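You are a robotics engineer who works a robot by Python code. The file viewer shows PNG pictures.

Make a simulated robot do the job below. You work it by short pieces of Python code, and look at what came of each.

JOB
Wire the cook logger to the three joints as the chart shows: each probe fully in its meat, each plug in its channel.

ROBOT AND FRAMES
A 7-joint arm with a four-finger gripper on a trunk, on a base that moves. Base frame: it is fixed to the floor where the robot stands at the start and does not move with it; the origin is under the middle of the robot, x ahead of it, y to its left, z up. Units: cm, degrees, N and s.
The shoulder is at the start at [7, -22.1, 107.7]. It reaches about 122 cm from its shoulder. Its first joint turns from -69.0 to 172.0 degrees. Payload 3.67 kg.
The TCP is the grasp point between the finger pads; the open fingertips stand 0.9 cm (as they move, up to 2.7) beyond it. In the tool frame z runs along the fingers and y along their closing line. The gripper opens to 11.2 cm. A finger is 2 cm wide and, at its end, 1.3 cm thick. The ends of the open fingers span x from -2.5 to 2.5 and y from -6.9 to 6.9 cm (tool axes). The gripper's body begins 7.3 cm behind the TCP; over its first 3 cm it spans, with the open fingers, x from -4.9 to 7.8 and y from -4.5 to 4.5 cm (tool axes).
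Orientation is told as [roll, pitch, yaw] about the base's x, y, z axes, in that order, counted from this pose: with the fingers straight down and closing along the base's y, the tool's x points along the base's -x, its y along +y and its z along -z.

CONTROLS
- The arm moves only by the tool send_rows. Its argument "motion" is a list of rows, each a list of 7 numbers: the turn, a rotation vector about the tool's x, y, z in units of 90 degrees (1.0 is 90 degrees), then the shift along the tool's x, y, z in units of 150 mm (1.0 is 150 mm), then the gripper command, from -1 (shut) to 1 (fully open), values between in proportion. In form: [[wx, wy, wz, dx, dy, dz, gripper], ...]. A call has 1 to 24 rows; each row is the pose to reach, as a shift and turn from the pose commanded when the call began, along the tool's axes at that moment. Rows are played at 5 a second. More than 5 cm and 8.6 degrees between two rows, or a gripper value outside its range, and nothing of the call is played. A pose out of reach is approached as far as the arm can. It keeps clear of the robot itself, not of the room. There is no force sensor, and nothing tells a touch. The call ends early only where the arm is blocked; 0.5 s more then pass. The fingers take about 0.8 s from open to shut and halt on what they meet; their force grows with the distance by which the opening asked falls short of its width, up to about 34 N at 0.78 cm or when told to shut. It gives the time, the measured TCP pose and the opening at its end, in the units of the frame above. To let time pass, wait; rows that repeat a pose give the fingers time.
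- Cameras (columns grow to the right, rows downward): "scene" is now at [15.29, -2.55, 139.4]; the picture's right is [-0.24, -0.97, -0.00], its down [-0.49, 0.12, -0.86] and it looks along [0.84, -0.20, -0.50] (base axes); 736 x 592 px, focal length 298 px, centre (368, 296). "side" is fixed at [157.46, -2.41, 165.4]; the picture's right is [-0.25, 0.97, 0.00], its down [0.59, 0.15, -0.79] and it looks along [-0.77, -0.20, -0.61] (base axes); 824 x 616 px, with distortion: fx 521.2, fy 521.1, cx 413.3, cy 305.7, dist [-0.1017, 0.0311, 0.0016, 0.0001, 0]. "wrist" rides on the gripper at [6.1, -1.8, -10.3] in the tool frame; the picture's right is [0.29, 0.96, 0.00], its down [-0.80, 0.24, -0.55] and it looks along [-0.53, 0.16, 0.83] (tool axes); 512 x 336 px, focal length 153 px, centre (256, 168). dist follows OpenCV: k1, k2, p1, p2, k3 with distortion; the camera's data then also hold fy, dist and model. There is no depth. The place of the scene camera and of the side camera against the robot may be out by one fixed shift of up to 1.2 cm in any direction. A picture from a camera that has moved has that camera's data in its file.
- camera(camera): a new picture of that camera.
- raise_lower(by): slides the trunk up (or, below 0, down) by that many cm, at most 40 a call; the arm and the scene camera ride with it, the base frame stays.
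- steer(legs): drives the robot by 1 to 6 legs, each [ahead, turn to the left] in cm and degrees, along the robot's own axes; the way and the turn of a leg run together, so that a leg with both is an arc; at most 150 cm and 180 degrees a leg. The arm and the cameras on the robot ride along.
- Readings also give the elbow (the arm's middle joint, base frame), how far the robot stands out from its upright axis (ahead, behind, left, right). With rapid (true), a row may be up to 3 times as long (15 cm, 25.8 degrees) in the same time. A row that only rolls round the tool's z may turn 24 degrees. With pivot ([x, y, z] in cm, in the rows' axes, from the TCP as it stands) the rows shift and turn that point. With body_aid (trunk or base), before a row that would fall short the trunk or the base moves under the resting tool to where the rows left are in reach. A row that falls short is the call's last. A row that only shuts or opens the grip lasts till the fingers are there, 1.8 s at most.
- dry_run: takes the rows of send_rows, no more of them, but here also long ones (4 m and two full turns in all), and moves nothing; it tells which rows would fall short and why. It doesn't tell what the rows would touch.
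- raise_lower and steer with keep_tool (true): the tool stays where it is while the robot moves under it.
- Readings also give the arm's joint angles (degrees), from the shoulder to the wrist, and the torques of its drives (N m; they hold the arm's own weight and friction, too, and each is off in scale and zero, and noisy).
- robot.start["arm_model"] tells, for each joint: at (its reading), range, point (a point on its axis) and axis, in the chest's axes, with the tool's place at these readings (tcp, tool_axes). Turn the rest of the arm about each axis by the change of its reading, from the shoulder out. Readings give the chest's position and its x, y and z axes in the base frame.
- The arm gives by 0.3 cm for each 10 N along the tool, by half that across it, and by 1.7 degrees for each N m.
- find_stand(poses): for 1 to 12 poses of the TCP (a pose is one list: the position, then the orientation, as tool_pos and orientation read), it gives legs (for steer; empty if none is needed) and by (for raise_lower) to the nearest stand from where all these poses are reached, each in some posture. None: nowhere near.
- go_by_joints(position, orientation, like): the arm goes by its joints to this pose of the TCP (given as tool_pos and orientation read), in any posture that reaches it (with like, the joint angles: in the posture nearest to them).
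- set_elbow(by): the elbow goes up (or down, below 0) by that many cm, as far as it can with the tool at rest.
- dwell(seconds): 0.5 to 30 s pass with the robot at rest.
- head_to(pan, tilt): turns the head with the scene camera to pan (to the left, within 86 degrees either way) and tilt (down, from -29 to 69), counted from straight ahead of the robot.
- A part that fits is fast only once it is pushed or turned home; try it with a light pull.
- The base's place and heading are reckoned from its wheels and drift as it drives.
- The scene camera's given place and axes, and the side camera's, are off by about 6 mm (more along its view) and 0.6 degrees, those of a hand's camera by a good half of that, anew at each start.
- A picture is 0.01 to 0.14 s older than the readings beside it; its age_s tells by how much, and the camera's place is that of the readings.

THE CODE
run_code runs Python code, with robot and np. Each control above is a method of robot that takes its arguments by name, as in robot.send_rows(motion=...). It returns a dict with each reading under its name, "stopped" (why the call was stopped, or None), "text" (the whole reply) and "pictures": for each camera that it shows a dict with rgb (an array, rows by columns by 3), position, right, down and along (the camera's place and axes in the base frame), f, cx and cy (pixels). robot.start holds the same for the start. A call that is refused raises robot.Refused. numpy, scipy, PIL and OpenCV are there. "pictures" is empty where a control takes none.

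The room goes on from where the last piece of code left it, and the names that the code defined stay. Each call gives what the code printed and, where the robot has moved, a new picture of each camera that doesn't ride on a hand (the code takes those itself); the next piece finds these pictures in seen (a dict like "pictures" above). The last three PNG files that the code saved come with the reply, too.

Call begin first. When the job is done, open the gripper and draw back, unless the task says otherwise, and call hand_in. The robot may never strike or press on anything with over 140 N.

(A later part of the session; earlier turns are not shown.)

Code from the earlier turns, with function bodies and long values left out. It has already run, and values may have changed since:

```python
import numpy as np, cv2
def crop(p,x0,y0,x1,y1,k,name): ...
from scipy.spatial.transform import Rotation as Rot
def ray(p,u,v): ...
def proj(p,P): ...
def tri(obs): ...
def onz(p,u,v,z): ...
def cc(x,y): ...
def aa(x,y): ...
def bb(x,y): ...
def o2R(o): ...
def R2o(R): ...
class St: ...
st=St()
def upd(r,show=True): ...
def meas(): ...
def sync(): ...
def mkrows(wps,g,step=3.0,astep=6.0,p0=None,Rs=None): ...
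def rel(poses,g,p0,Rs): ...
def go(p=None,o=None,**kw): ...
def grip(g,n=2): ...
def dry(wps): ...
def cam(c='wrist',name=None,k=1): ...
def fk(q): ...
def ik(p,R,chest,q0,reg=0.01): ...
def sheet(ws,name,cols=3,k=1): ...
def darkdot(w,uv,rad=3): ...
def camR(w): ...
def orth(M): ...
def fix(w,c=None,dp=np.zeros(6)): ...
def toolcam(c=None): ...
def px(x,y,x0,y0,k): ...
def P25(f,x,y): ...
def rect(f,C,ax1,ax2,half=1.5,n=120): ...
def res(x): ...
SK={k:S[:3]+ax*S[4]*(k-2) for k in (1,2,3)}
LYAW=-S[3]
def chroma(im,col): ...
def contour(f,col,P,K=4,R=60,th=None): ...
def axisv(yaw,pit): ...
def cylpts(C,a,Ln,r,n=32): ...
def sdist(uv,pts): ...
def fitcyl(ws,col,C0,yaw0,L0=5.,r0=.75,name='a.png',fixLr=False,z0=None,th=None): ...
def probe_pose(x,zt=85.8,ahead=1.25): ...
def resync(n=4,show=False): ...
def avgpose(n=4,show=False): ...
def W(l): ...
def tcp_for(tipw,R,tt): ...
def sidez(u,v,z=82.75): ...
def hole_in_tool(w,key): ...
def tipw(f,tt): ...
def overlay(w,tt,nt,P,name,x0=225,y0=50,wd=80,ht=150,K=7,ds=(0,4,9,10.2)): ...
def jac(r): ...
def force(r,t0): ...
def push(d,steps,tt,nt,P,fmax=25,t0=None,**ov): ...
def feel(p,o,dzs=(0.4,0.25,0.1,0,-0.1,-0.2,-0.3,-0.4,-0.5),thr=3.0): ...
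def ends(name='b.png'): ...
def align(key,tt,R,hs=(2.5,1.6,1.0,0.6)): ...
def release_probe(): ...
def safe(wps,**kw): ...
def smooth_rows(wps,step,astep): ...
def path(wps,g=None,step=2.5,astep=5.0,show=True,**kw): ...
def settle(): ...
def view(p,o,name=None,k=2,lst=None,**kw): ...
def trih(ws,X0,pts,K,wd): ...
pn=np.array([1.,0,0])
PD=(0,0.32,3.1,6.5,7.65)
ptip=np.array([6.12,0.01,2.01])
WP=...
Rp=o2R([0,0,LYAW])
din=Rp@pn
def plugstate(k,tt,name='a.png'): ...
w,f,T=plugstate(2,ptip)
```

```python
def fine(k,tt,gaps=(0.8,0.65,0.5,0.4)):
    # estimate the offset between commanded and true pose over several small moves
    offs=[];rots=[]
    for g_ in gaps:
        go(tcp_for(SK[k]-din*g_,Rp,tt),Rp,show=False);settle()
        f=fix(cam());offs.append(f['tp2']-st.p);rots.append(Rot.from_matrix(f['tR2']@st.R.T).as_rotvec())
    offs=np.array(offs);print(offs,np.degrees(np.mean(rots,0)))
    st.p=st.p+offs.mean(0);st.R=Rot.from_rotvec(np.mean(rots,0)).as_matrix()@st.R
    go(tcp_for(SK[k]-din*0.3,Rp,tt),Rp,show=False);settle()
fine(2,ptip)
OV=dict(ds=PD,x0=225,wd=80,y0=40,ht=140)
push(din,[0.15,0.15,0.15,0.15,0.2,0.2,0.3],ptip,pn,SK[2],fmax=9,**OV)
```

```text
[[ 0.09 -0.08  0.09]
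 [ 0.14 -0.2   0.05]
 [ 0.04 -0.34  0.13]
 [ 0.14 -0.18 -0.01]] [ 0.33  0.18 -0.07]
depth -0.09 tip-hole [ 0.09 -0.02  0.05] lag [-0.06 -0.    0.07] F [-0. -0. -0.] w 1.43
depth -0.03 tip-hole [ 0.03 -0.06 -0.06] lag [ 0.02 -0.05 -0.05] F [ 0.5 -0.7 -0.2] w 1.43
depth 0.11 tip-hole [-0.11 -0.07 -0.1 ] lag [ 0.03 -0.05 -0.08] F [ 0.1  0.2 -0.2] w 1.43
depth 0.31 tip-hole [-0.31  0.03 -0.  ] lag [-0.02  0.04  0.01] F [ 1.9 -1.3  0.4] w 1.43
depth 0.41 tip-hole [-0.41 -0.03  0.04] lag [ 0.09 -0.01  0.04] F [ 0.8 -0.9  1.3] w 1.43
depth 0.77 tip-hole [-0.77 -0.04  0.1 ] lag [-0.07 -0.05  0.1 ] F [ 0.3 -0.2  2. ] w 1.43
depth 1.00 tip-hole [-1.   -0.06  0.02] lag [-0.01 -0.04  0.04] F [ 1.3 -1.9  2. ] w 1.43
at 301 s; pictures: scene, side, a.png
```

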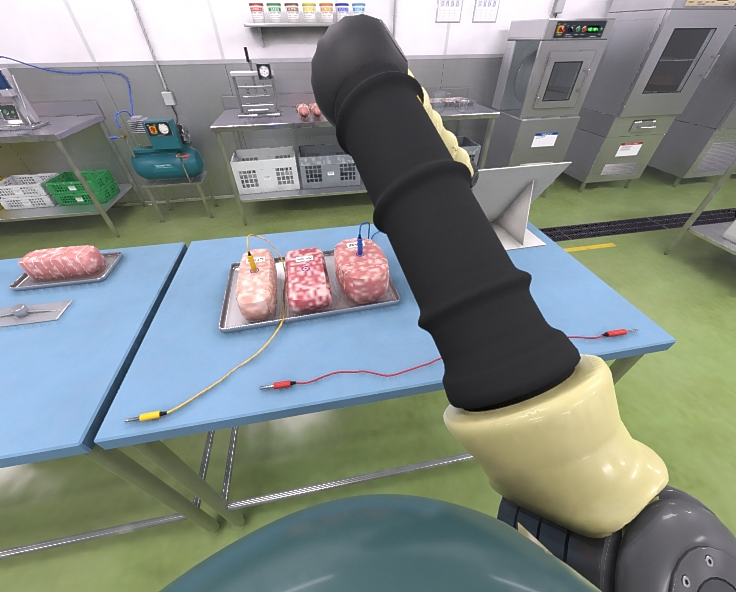

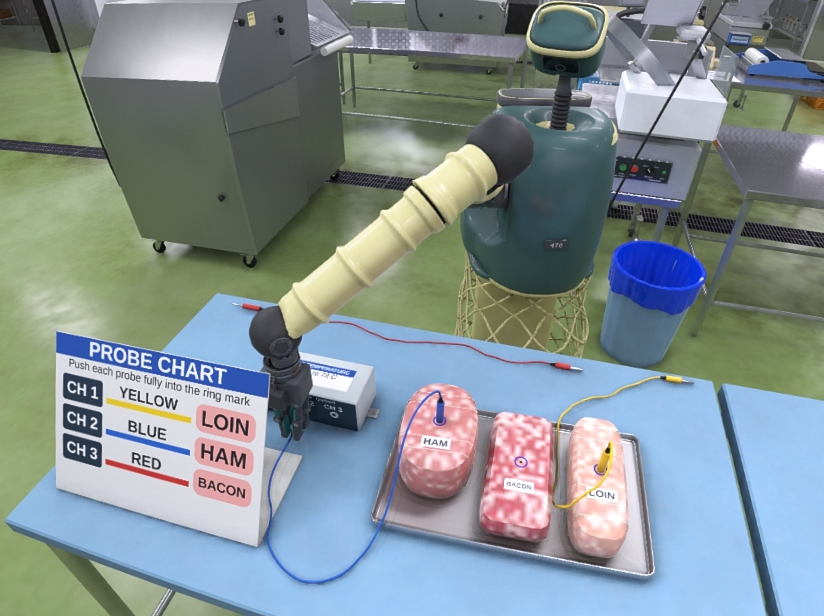

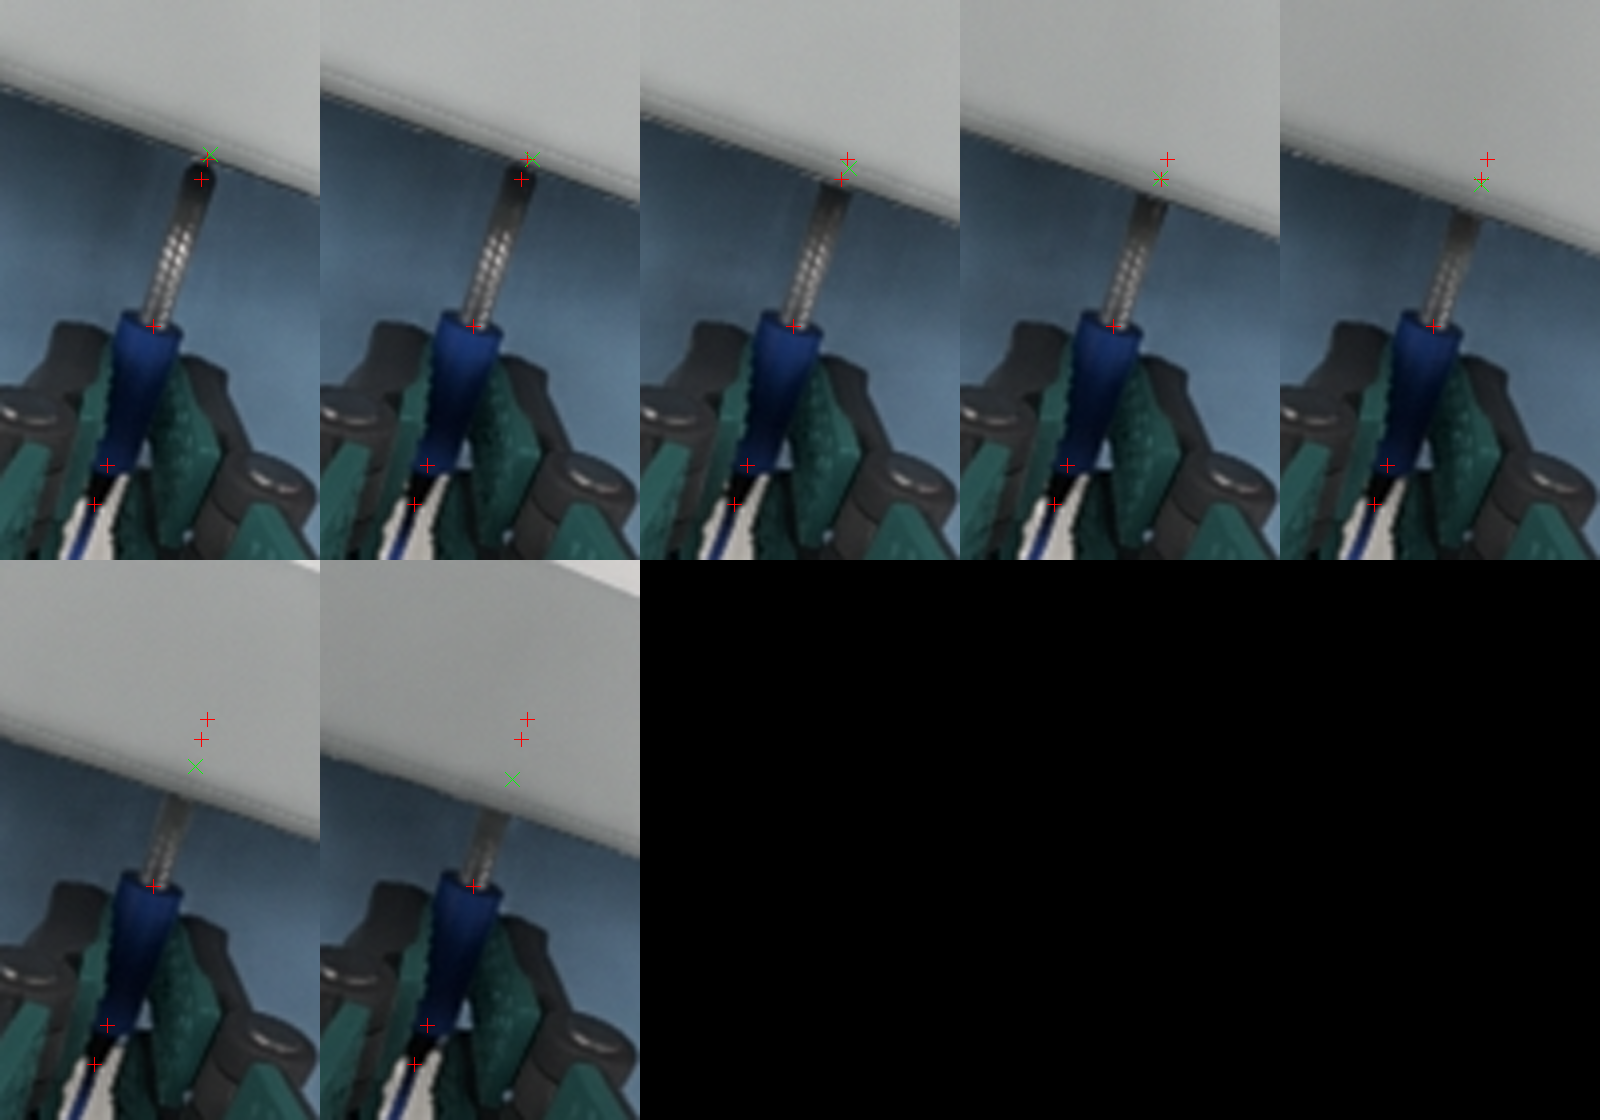

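```python
push(din,[0.4,0.4,0.3,0.3,0.25,0.2,0.2,0.15,0.15,0.15],ptip,pn,SK[2],fmax=20,t0=st.t0,**OV)
```

```text
depth 1.34 tip-hole [-1.34 -0.05  0.08] lag [ 0.05 -0.05  0.1 ] F [ 3.1 -1.6  1.2] w 1.43
depth 1.72 tip-hole [-1.72 -0.    0.1 ] lag [0.08 0.01 0.12] F [ 3.  -3.9  2.8] w 1.43
depth 1.95 tip-hole [-1.95 -0.03  0.09] lag [ 0.14 -0.04  0.12] F [ 8.  -1.8  4.7] w 1.43
depth 1.91 tip-hole [-1.91 -0.03  0.09] lag [ 0.47 -0.02  0.14] F [10.7 -5.   2.6] w 1.43
depth 2.39 tip-hole [-2.39 -0.07  0.08] lag [ 0.24 -0.06  0.12] F [ 9.2 -4.3  2.9] w 1.43
depth 2.60 tip-hole [-2.6   0.01  0.1 ] lag [0.23 0.   0.15] F [ 9.6 -3.8  3.3] w 1.43
depth 2.81 tip-hole [-2.81 -0.02  0.1 ] lag [ 0.22 -0.04  0.14] F [ 9.9 -4.2  1.9] w 1.43
depth 2.89 tip-hole [-2.89 -0.03  0.04] lag [ 0.29 -0.07  0.09] F [10.1 -0.8  2.5] w 1.43
depth 3.08 tip-hole [-3.08  0.07  0.07] lag [0.26 0.03 0.11] F [ 9.8 -2.4  4.9] w 1.43
depth 3.08 tip-hole [-3.08  0.07  0.07] lag [0.41 0.03 0.11] F [12.4 -3.8  4. ] w 1.43
at 312 s; pictures: scene, side, a.png
```

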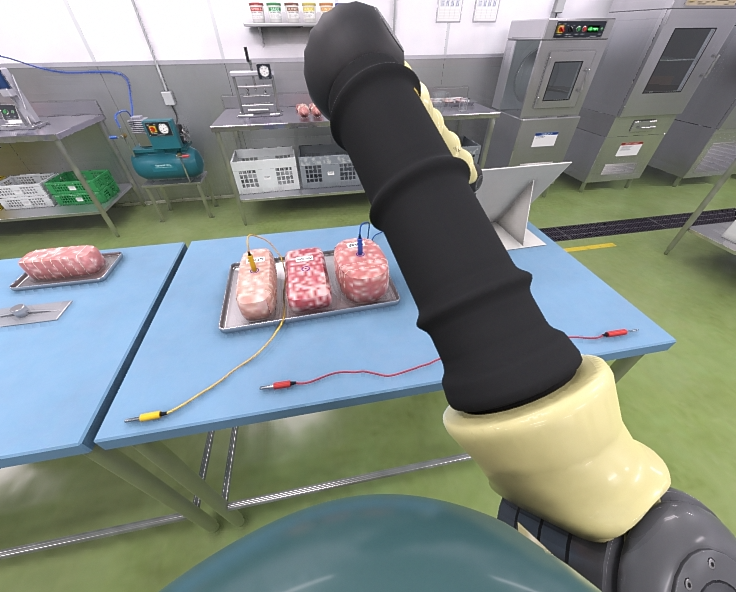

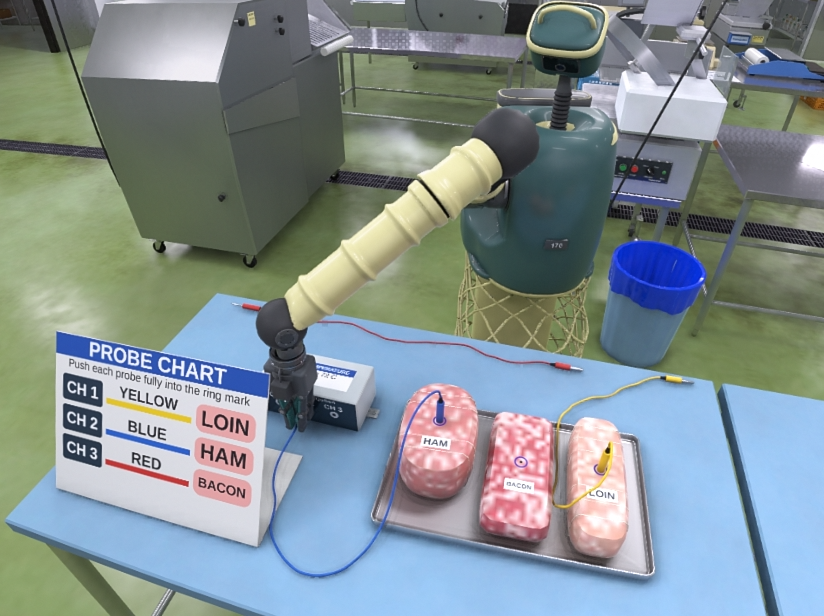

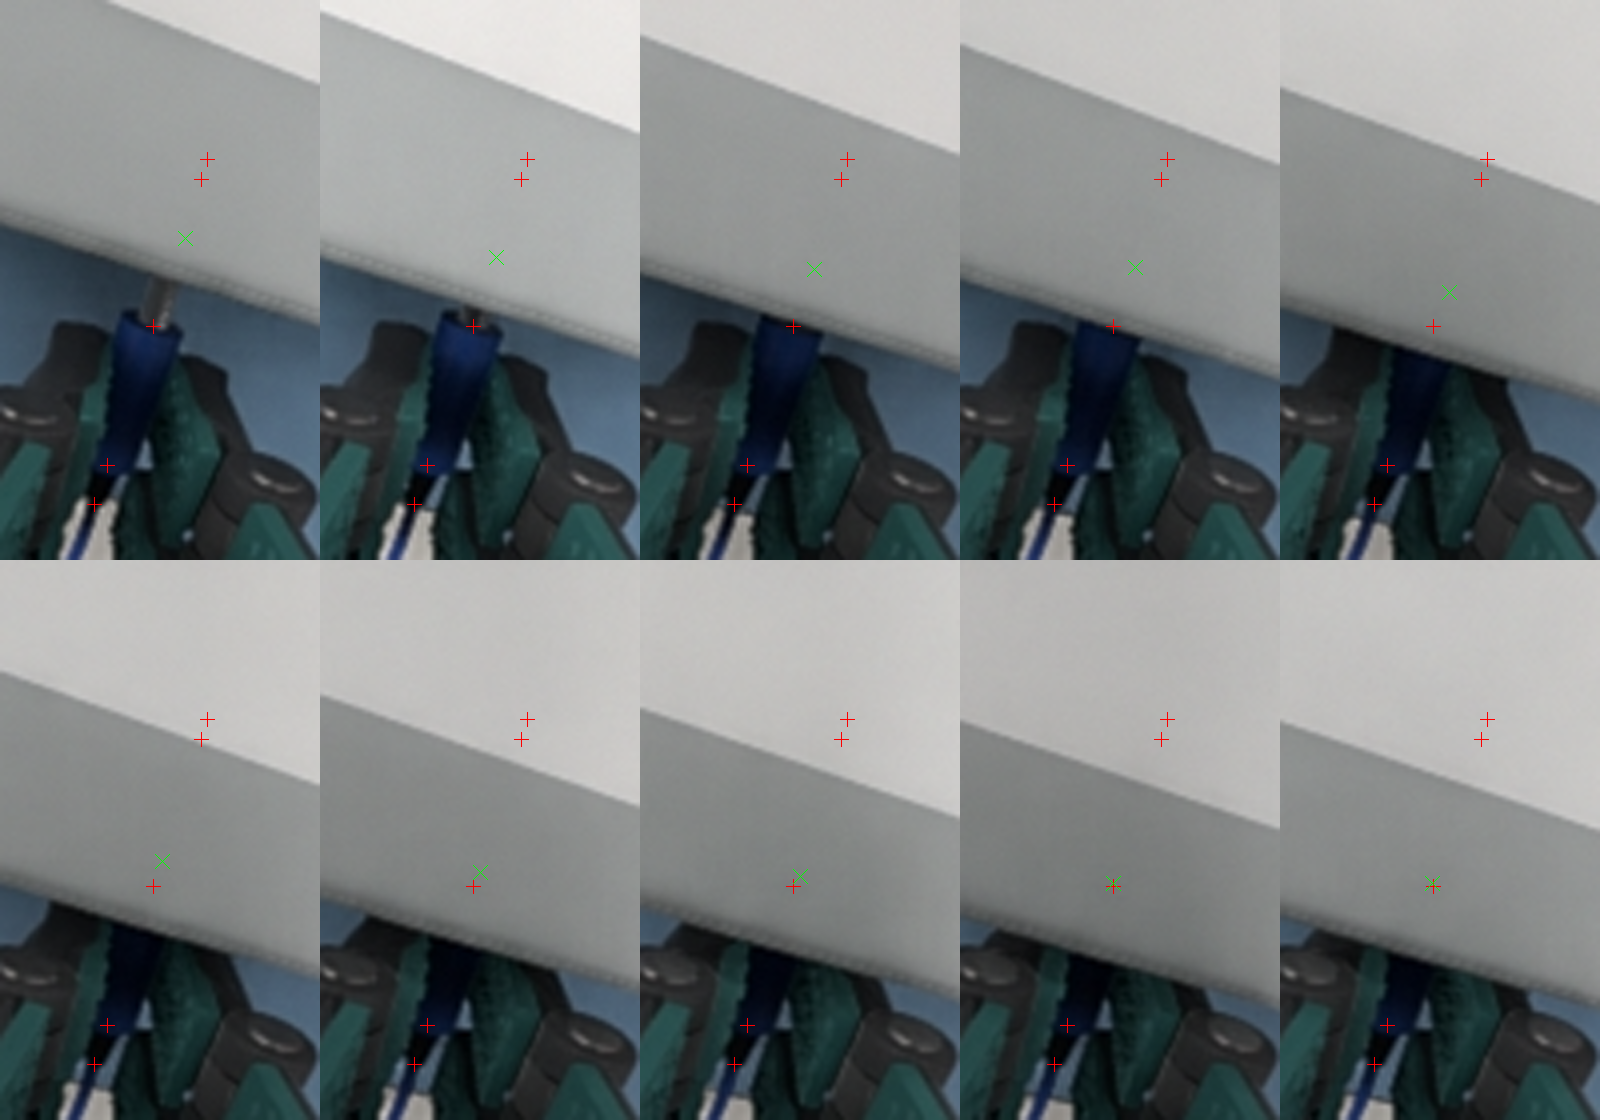

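```python
push(din,[0.15,0.15,0.15],ptip,pn,SK[2],fmax=22,t0=st.t0,**OV)
```

```text
depth 3.05 tip-hole [-3.05  0.04  0.09] lag [0.58 0.01 0.15] F [14.5 -4.5  4.8] w 1.43
depth 3.06 tip-hole [-3.06  0.08  0.08] lag [0.71 0.05 0.17] F [23.6 -4.8  4.8] w 1.43
at 314 s; pictures: scene, side, a.png
```

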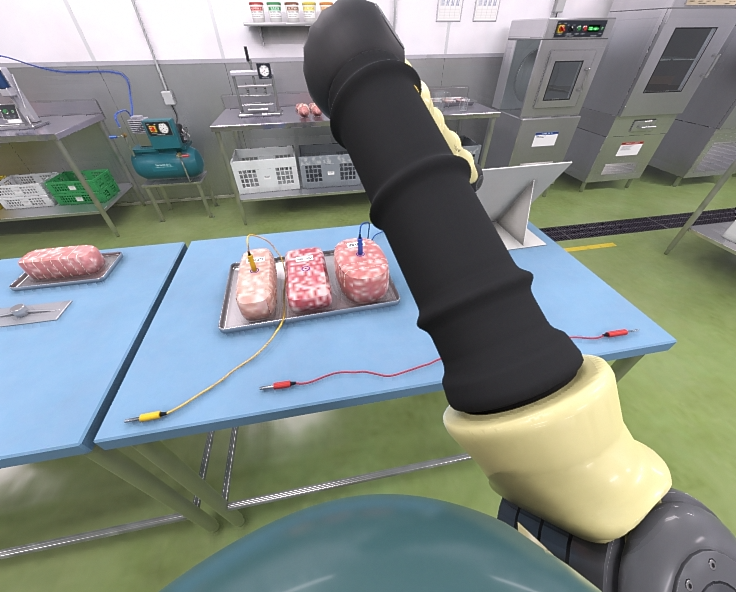

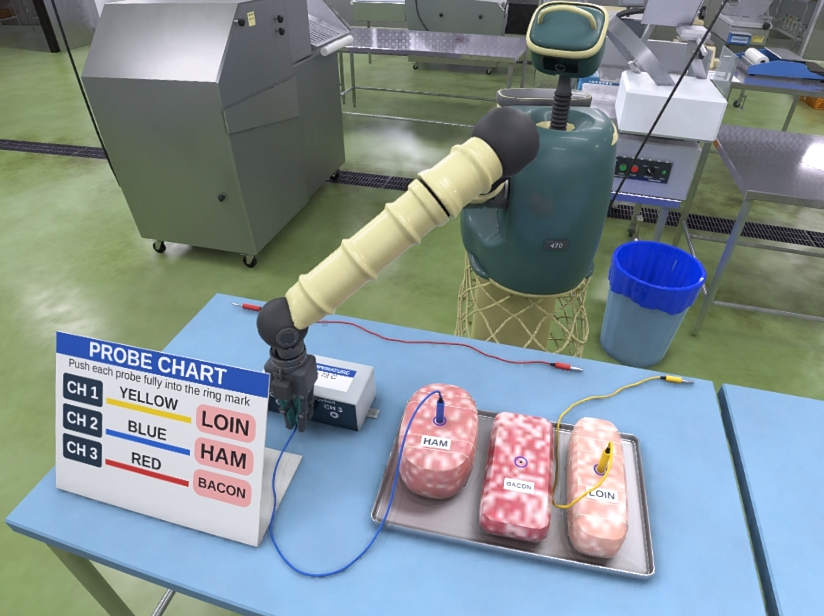

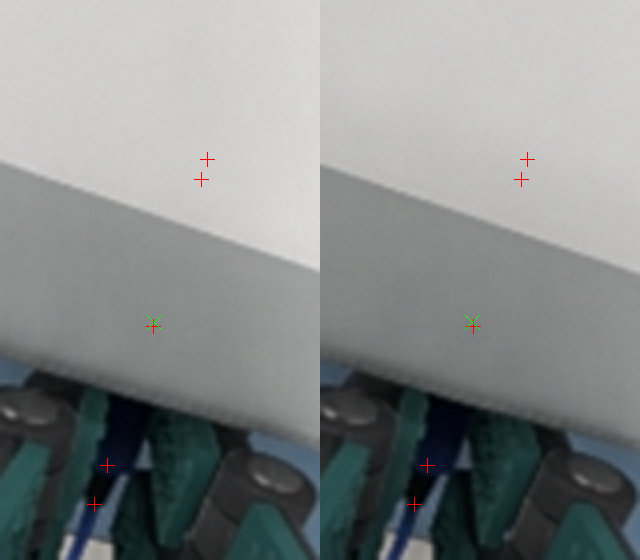

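```python
def release_plug(k,tt):
    f=fix(cam());lag=-(f['tp2']-st.p)@din
    for s_ in (-(lag-0.05),-0.15,0.5,-0.3):
        go(st.p+din*s_,step=0.4,show=False);st.r=robot.dwell(seconds=0.5);f=fix(cam())
        print('depth %.2f'%((tipw(f,tt)-SK[k])@din),force(st.r,st.t0).round(1))
    grip(-0.62,3);grip(-0.45,3)
    go(st.p+[0.3,0,5],step=1)
    go(st.p+[1.5,0,6],step=2)
release_plug(2,ptip)
view([100,-31,101],[0,0,-60])
w=view([101,-33,93.5],[0,-10,-125],'a.png',2.5)
ends()
```

```text
depth 3.08 [ 5.7 -5.6  4.1]
depth 3.06 [ 0.2 -2.6  2.3]
depth 3.15 [15.1 -1.8  5.1]
depth 3.15 [ 8.  -3.6  2.4]
t 320.4 pos [96.46, -40.51, 88.14] ori [0.1, -0.1, -1.4] w 2.15 J [124.1, -2.3, -50.9, 95.4, 52.3, -56.3, -52.7] stop None
t 321.4 pos [96.62, -40.7, 88.02] ori [0.1, -0.1, -1.4] w 3.06 J [124.1, -2.3, -50.9, 95.3, 52.3, -56.3, -52.7] stop None
t 323.3 pos [97.15, -40.44, 93.13] ori [0.1, -0.1, -1.4] w 3.06 J [126.5, -3.5, -53.1, 94.1, 50.1, -60.3, -50.9] stop None
t 324.9 pos [98.67, -40.61, 99.24] ori [0.1, -0.1, -1.4] w 3.06 J [128.2, -4.2, -56.0, 90.0, 47.8, -66.4, -48.3] stop None
t 328.7 pos [99.9, -30.91, 101.05] ori [-0.3, -0.2, -59.7] w 3.06 J [122.2, -15.8, -63.4, 90.7, 57.9, -75.1, 11.6] stop None
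t 333.2 pos [100.92, -33.04, 93.68] ori [0.1, -10.0, -125.1] w 3.06 J [108.4, -17.7, -72.9, 87.6, 61.9, -77.3, 76.4] stop None
at 334 s; pictures: scene, side, a.png, b.png
```

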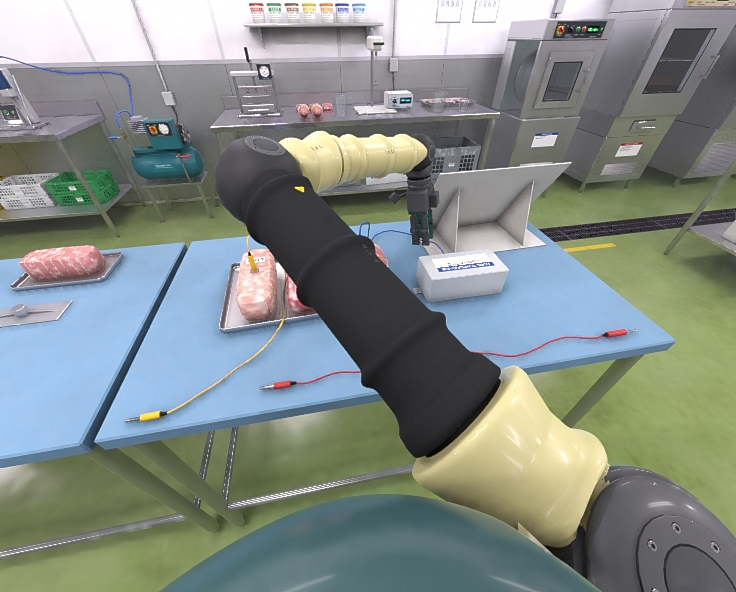

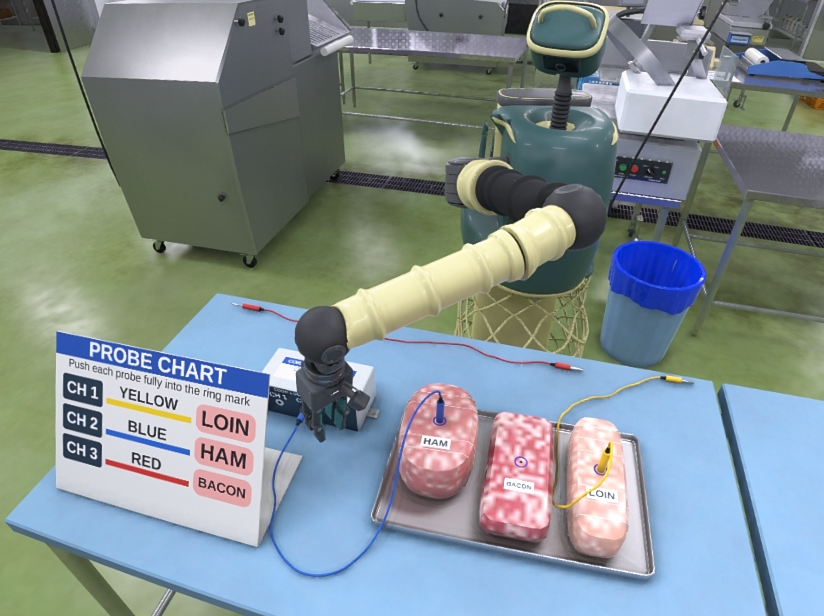

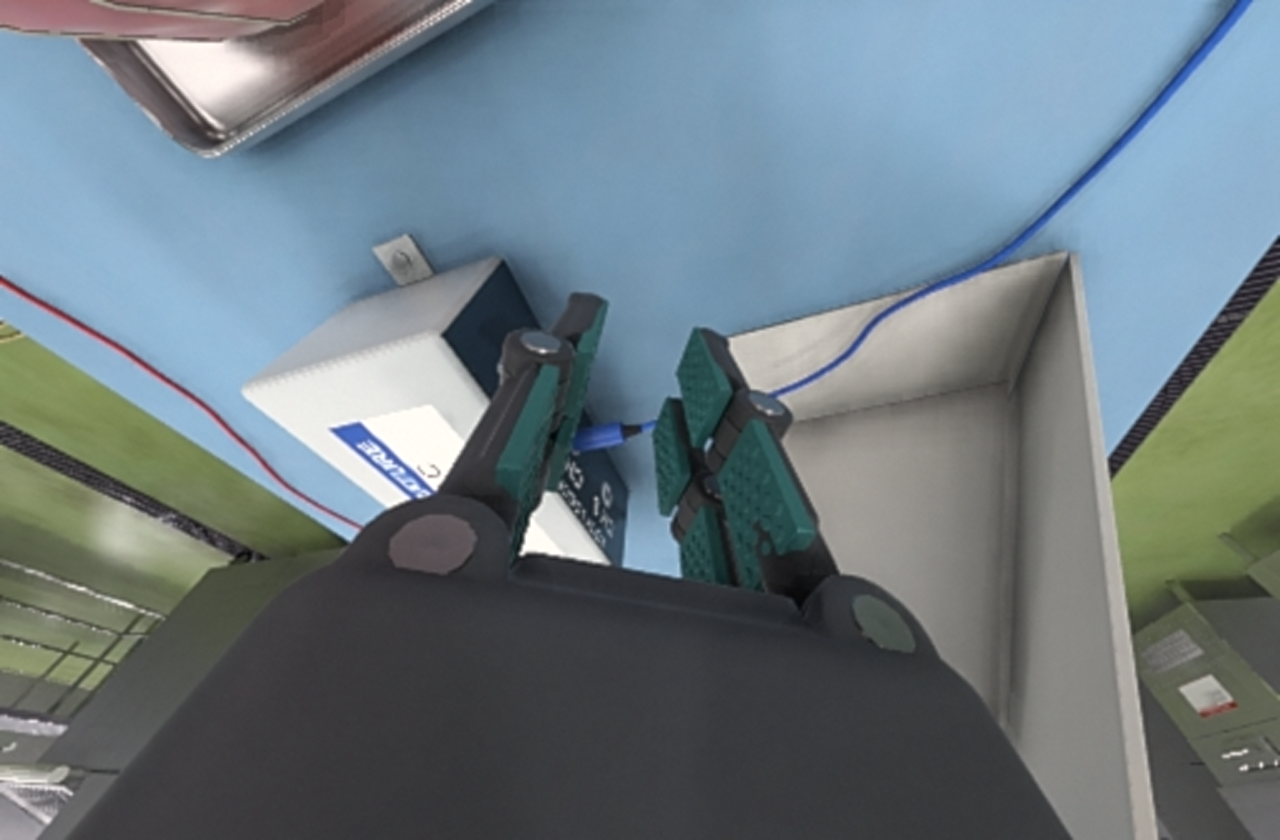

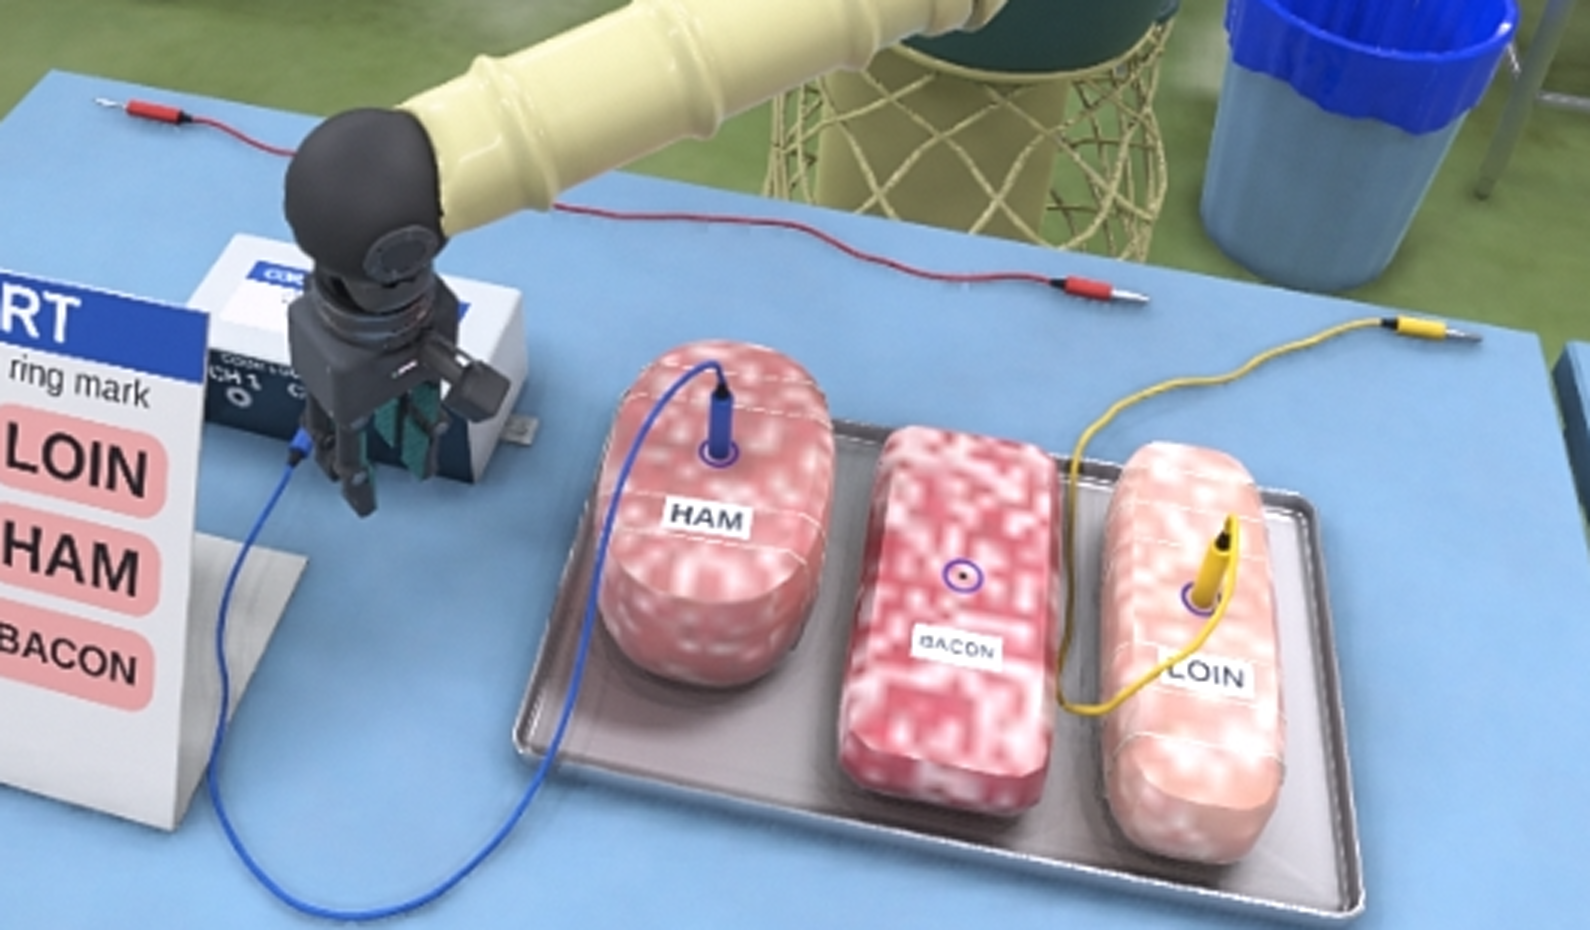

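```python
safe(W([[98,-31,104,0,0,-100],[86,-25,110,0,0,-90]]),g=0.0)
r=upd(robot.set_elbow(by=25));print(r['elbow']);settle();sync()
WR=W([[74,-5,104,0,0,-90],[67,9,95,0,0,-90],[65,8,88,0,0,-90],[65,8,85,0,0,-90]]);print(dry(WR))
```

```text
t 338.2 pos [85.99, -25.03, 109.85] ori [0.2, -0.3, -89.8] w 5.57 J [155.7, -12.3, -35.7, 109.2, 27.2, -59.5, 60.3] stop None
t 339.7 pos [85.93, -25.1, 109.98] ori [0.2, -0.2, -89.9] w 5.57 J [164.8, 5.5, -19.1, 109.1, -0.5, -54.5, 85.3] stop None
[44.61, -21.17, 156.49]
every row is in reach
at 341 s; pictures: scene, side
```

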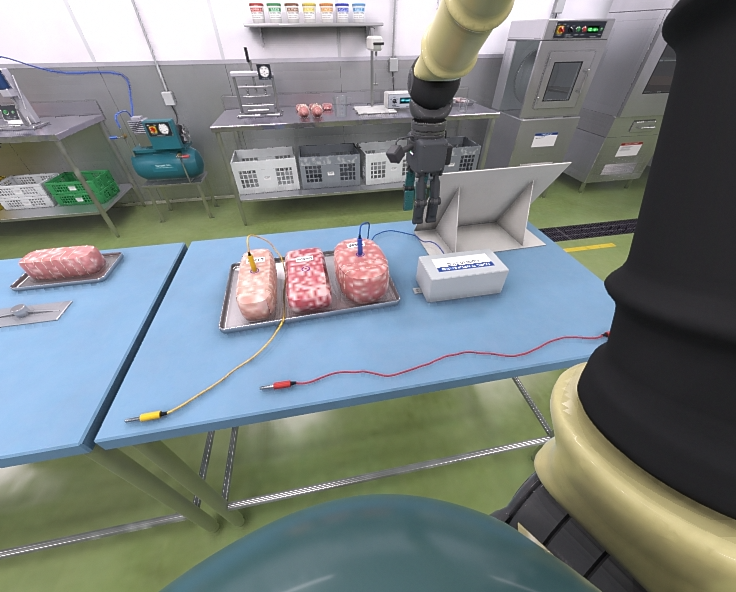

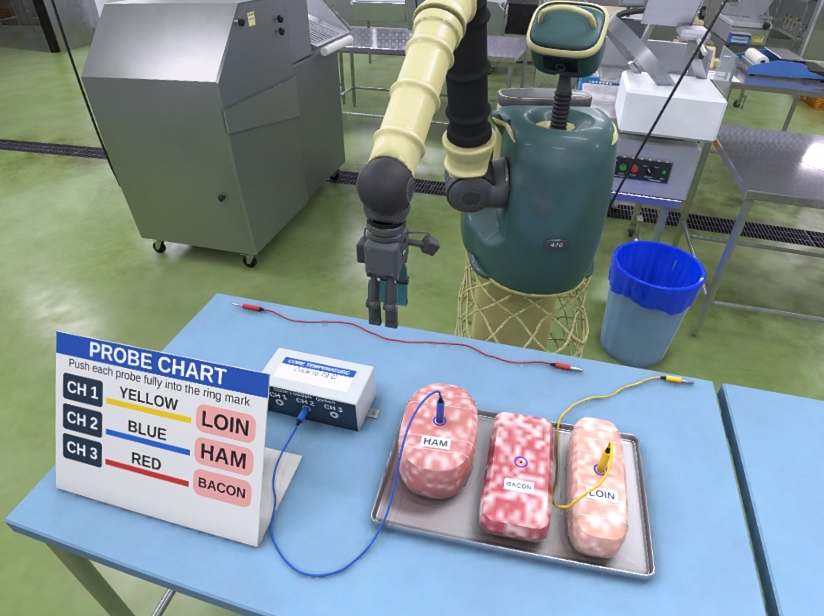

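```python
safe(WR[:2])
B=[]
view([67,12,89],[0,-10,-100],lst=B)
view([65,7,88],[0,15,-90],lst=B)
view([65,8,87],[0,0,-90],lst=B)
xp=fitcyl(B,'r',np.array([65.1,9.5,82.75]),90,3.4,.7)
def plugtiles(B,xp,name='b.png'):
    tiles=[];X0=[]
    for w in B:
        f=fix(w);uv=proj(f,xp[:3]+axisv(xp[3],0)*1.0);x0,y0=int(uv[0])-25,int(uv[1])-44;X0.append((x0,y0))
        tiles.append(w['rgb'][y0:y0+84,x0:x0+50])
    sheet(tiles,name,len(B),8);return X0
X0=plugtiles(B,xp)
```

```text
t 345.0 pos [67.15, 9.13, 95.32] ori [-0.1, 0.0, -89.9] w 5.57 J [163.6, -11.3, 17.1, 128.0, 10.3, -33.4, 115.9] stop None
t 347.5 pos [67.26, 12.31, 89.41] ori [-0.2, -9.6, -100.4] w 5.57 J [153.1, -11.0, 23.8, 122.6, -12.5, -36.8, 152.0] stop None
t 350.4 pos [65.3, 7.35, 88.23] ori [0.1, 14.9, -90.2] w 5.57 J [152.1, 9.1, 20.9, 136.7, -20.4, -12.6, 138.6] stop None
t 352.6 pos [65.21, 8.2, 87.37] ori [-0.1, 0.1, -90.3] w 5.57 J [153.0, -3.3, 22.4, 132.1, -18.8, -22.6, 144.2] stop None
cyl C [65.11  9.67 83.12] yaw,pit [88.46  0.26] L,r [3.3  0.66] rms [0.56, 0.6, 0.42]
at 353 s; pictures: scene, side, a.png, b.png
```

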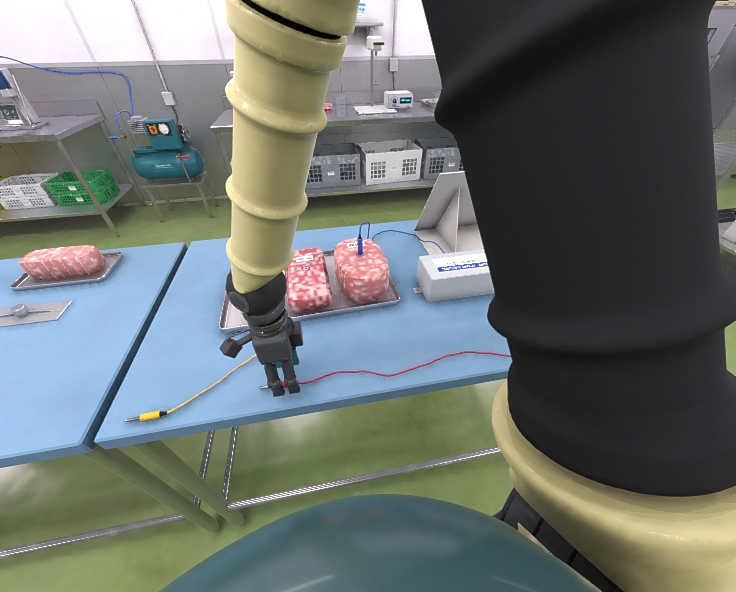

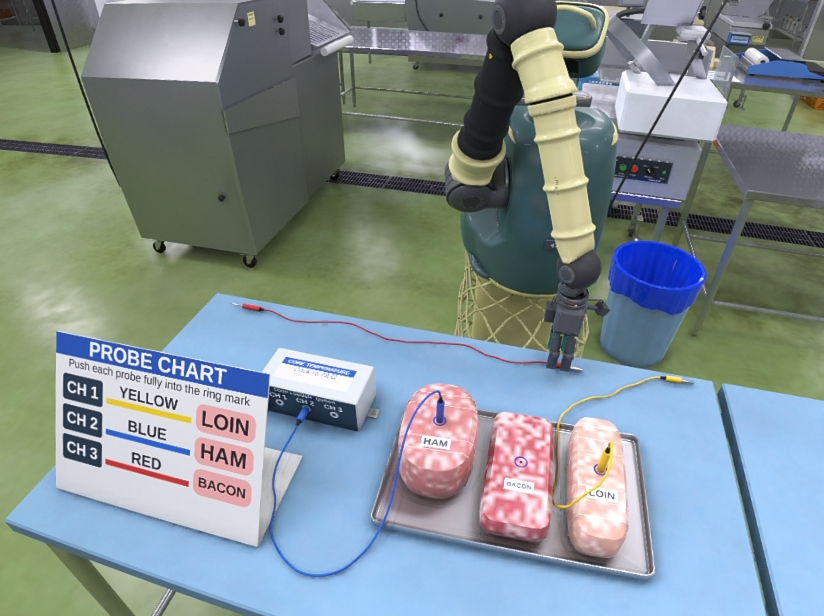

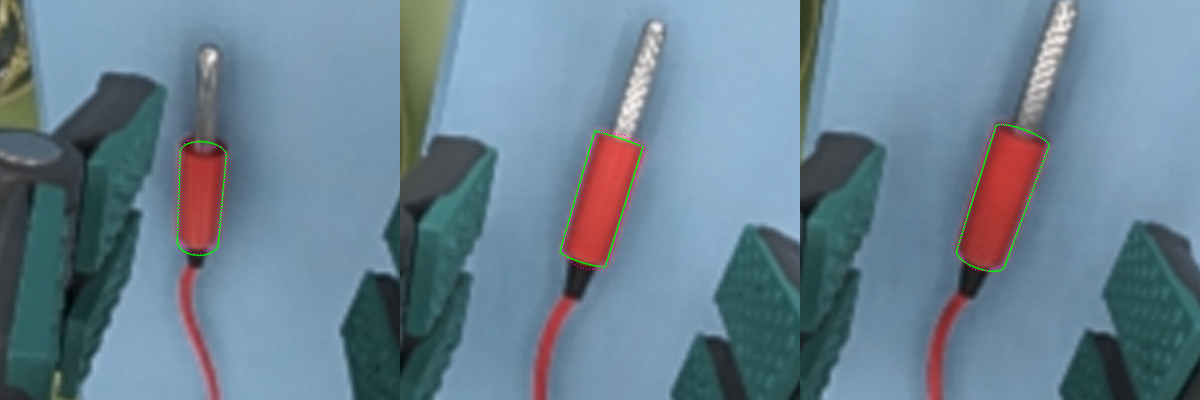

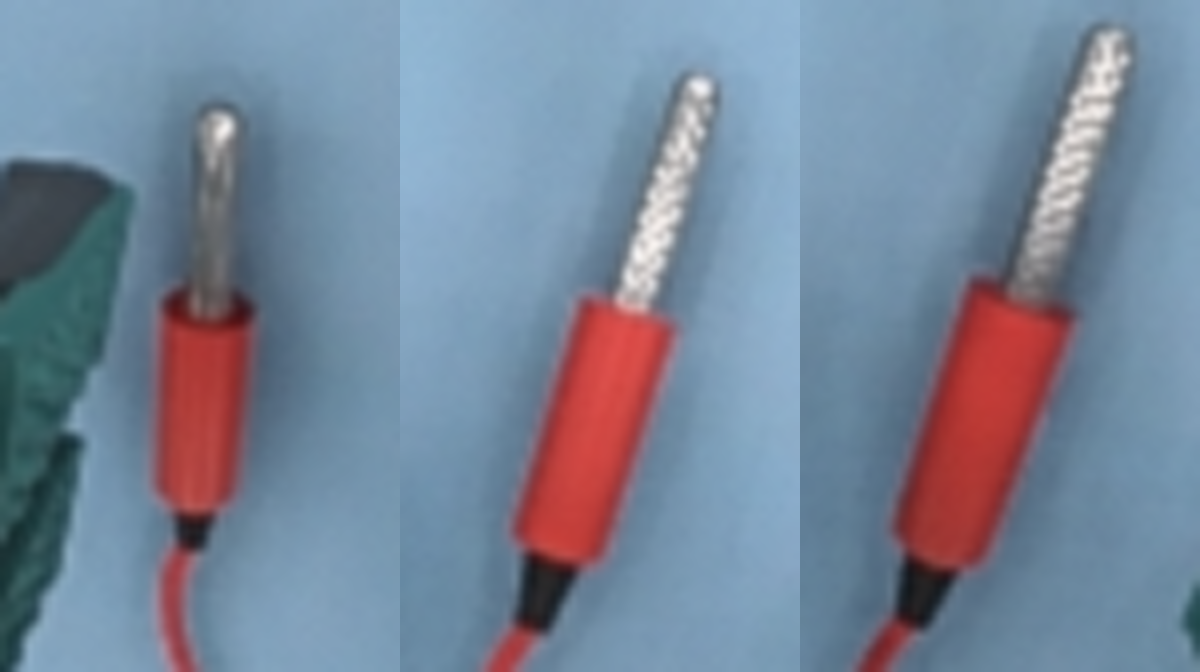

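```python
def plugaxis(B,X0,tp_,fp_,rp_):
    pt=trih(B,X0,tp_,8,50);pf=trih(B,X0,fp_,8,50);pr=trih(B,X0,rp_,8,50)
    print(pt,pf,pr,sep='\n');print(np.linalg.norm(pt[0]-pf[0]),np.linalg.norm(pr[0]-pf[0]))
    d=pt[0]-pr[0];yw=np.degrees(np.arctan2(d[1],d[0]));print(yw,np.degrees(np.arcsin(d[2]/np.linalg.norm(d))))
    n_=axisv(yw,0);return (pt[0]-n_*2.78+pf[0]+pr[0]+n_*4.55)/3,yw
Fr,yw=plugaxis(B,X0,[(218,126),(697,91),(1109,47)],[(209,307),(628,311),(1023,299)],[(191,545),(531,626),(916,624)])
def plug_down(F,yw):
    n_=axisv(yw,0);p=F-n_*3.0;p[2]=84.7;o=[0,0,yw-180 if yw>0 else yw+180]
    f=fix(cam());st.p,st.R=f['tp2'],f['tR2']
    go(p+[0,0,2],o,g=-0.45,step=1.5,astep=3);settle()
    f=fix(cam());st.p,st.R=f['tp2'],f['tR2']
    go(p+[0,0,0.8],o,step=1);settle()
    dz=feel(p,o,dzs=(0.5,0.35,0.2,0.1,0,-0.1,-0.2,-0.3,-0.4));print(dz)
    w=cam();f=fix(w);print(f['tp2'],R2o(f['tR2']),'front',f['tR2'].T@(F-f['tp2']))
    overlay(w,ptip,pn,None,'a.png',K=7,ds=PD,y0=50,ht=130)
    return p,o
p,o=plug_down(Fr,yw)
```

```text
(array([65.25, 14.09, 82.96]), array([0.06, 0.07, 0.02]))
(array([65.18, 11.33, 82.79]), array([0.05, 0.05, 0.03]))
(array([65.04,  6.85, 83.01]), array([0.07, 0.02, 0.07]))
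2.7679283941541066 4.479890135719521
88.3507087614578 -0.3609138216285366
t 353.9 pos [65.17, 8.31, 86.46] ori [0.0, 0.1, -91.8] w 3.03 J [152.3, -4.1, 22.0, 132.1, -18.1, -21.6, 145.0] stop None
t 355.2 pos [65.06, 8.38, 85.58] ori [0.0, 0.1, -91.8] w 3.03 J [151.4, -4.7, 21.6, 132.1, -18.0, -20.4, 144.9] stop None
0.5 [ 0.04 -0.12  0.19] [0. 0. 0.]
0.35 [0.07 0.12 0.12] [0. 0. 0.]
0.2 [0.15 0.07 0.07] [-0.2  0.   0.3]
0.1 [0.08 0.18 0.26] [ 0.5  0.5 -0.4]
0 [0.12 0.07 0.05] [-0.1 -0.4 -0. ]
-0.1 [0.02 0.01 0.16] [-0.4 -0.   3.8]
-0.1
[65.1   8.35 84.76] [ -0.01  -0.01 -91.81] front [ 3.   -0.01  1.84]
at 362 s; pictures: scene, side, a.png
```

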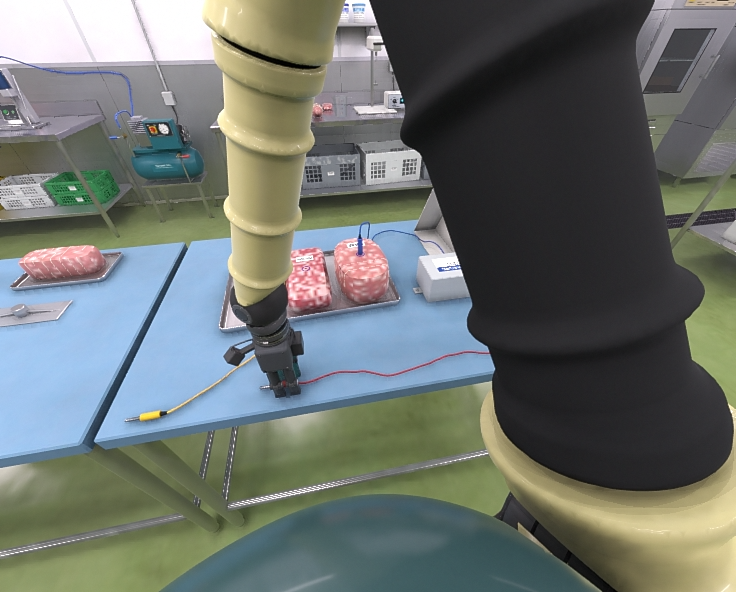

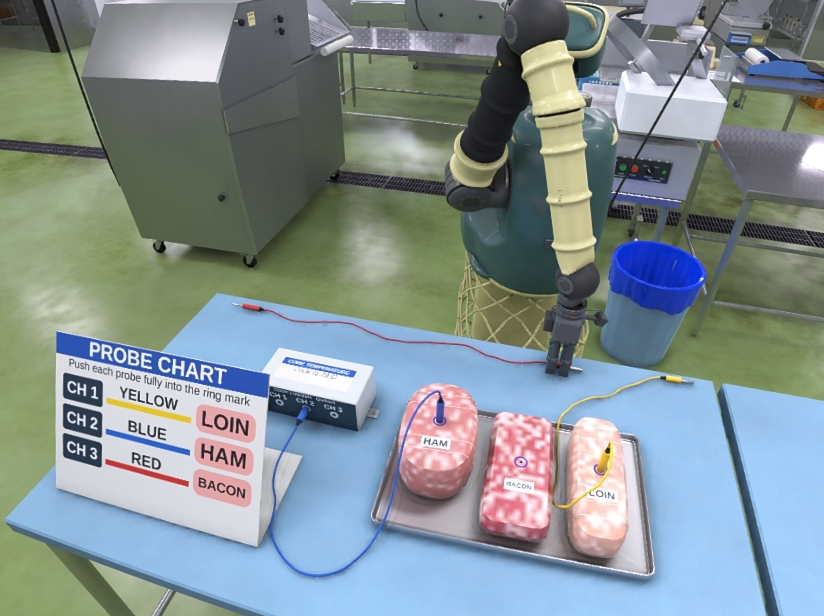

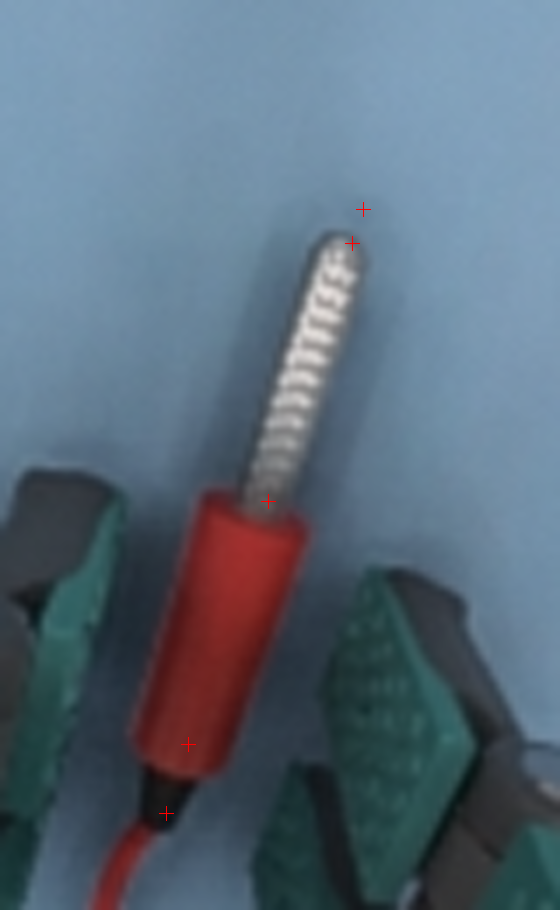

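```python
def plug_close(dp):
    go(st.p+dp,step=1);settle()
    w0=cam()
    grip(-0.68,3);grip(-1,3);settle()
    w1=cam()
    for w in (w0,w1): f=fix(w);print(f['tp2'],R2o(f['tR2']))
    go(st.p+[0,0,4],step=1);settle()
    w2=cam()
    sheet([overlay(w,ptip,pn,None,None,K=7,ds=PD,y0=50,ht=130) for w in (w0,w1,w2)],'a.png',3)
plug_close(np.array([-0.03,-0.15,0.18]))
WR=W([[72,5,98,0,0,-90],[84,-8,114,0,0,-60],[100,-22,121,0,0,-25],[113,-26,117,0,0,0],[114,-28,100,0,0,0],[104,-30,92,0,0,0]]);print(dry(WR))
```

```text
t 362.5 pos [65.16, 8.27, 84.92] ori [0.0, 0.1, -91.8] w 3.03 J [150.6, -5.2, 21.2, 132.1, -17.9, -19.4, 144.7] stop None
t 364.0 pos [65.18, 8.29, 84.9] ori [0.0, 0.1, -91.8] w 1.77 J [150.6, -5.2, 21.2, 132.1, -17.9, -19.4, 144.6] stop None
t 365.0 pos [65.2, 8.28, 84.89] ori [-0.1, 0.1, -91.8] w 1.37 J [150.6, -5.2, 21.2, 132.1, -17.9, -19.4, 144.6] stop None
[65.15  8.31 84.92] [  0.01   0.12 -91.79]
[65.19  8.3  84.89] [ -0.     0.13 -91.79]
t 367.0 pos [65.16, 8.23, 88.77] ori [0.0, 0.2, -91.8] w 1.37 J [154.6, -2.6, 22.7, 132.0, -17.7, -24.4, 144.5] stop None
every row is in reach
at 368 s; pictures: scene, side, a.png
```

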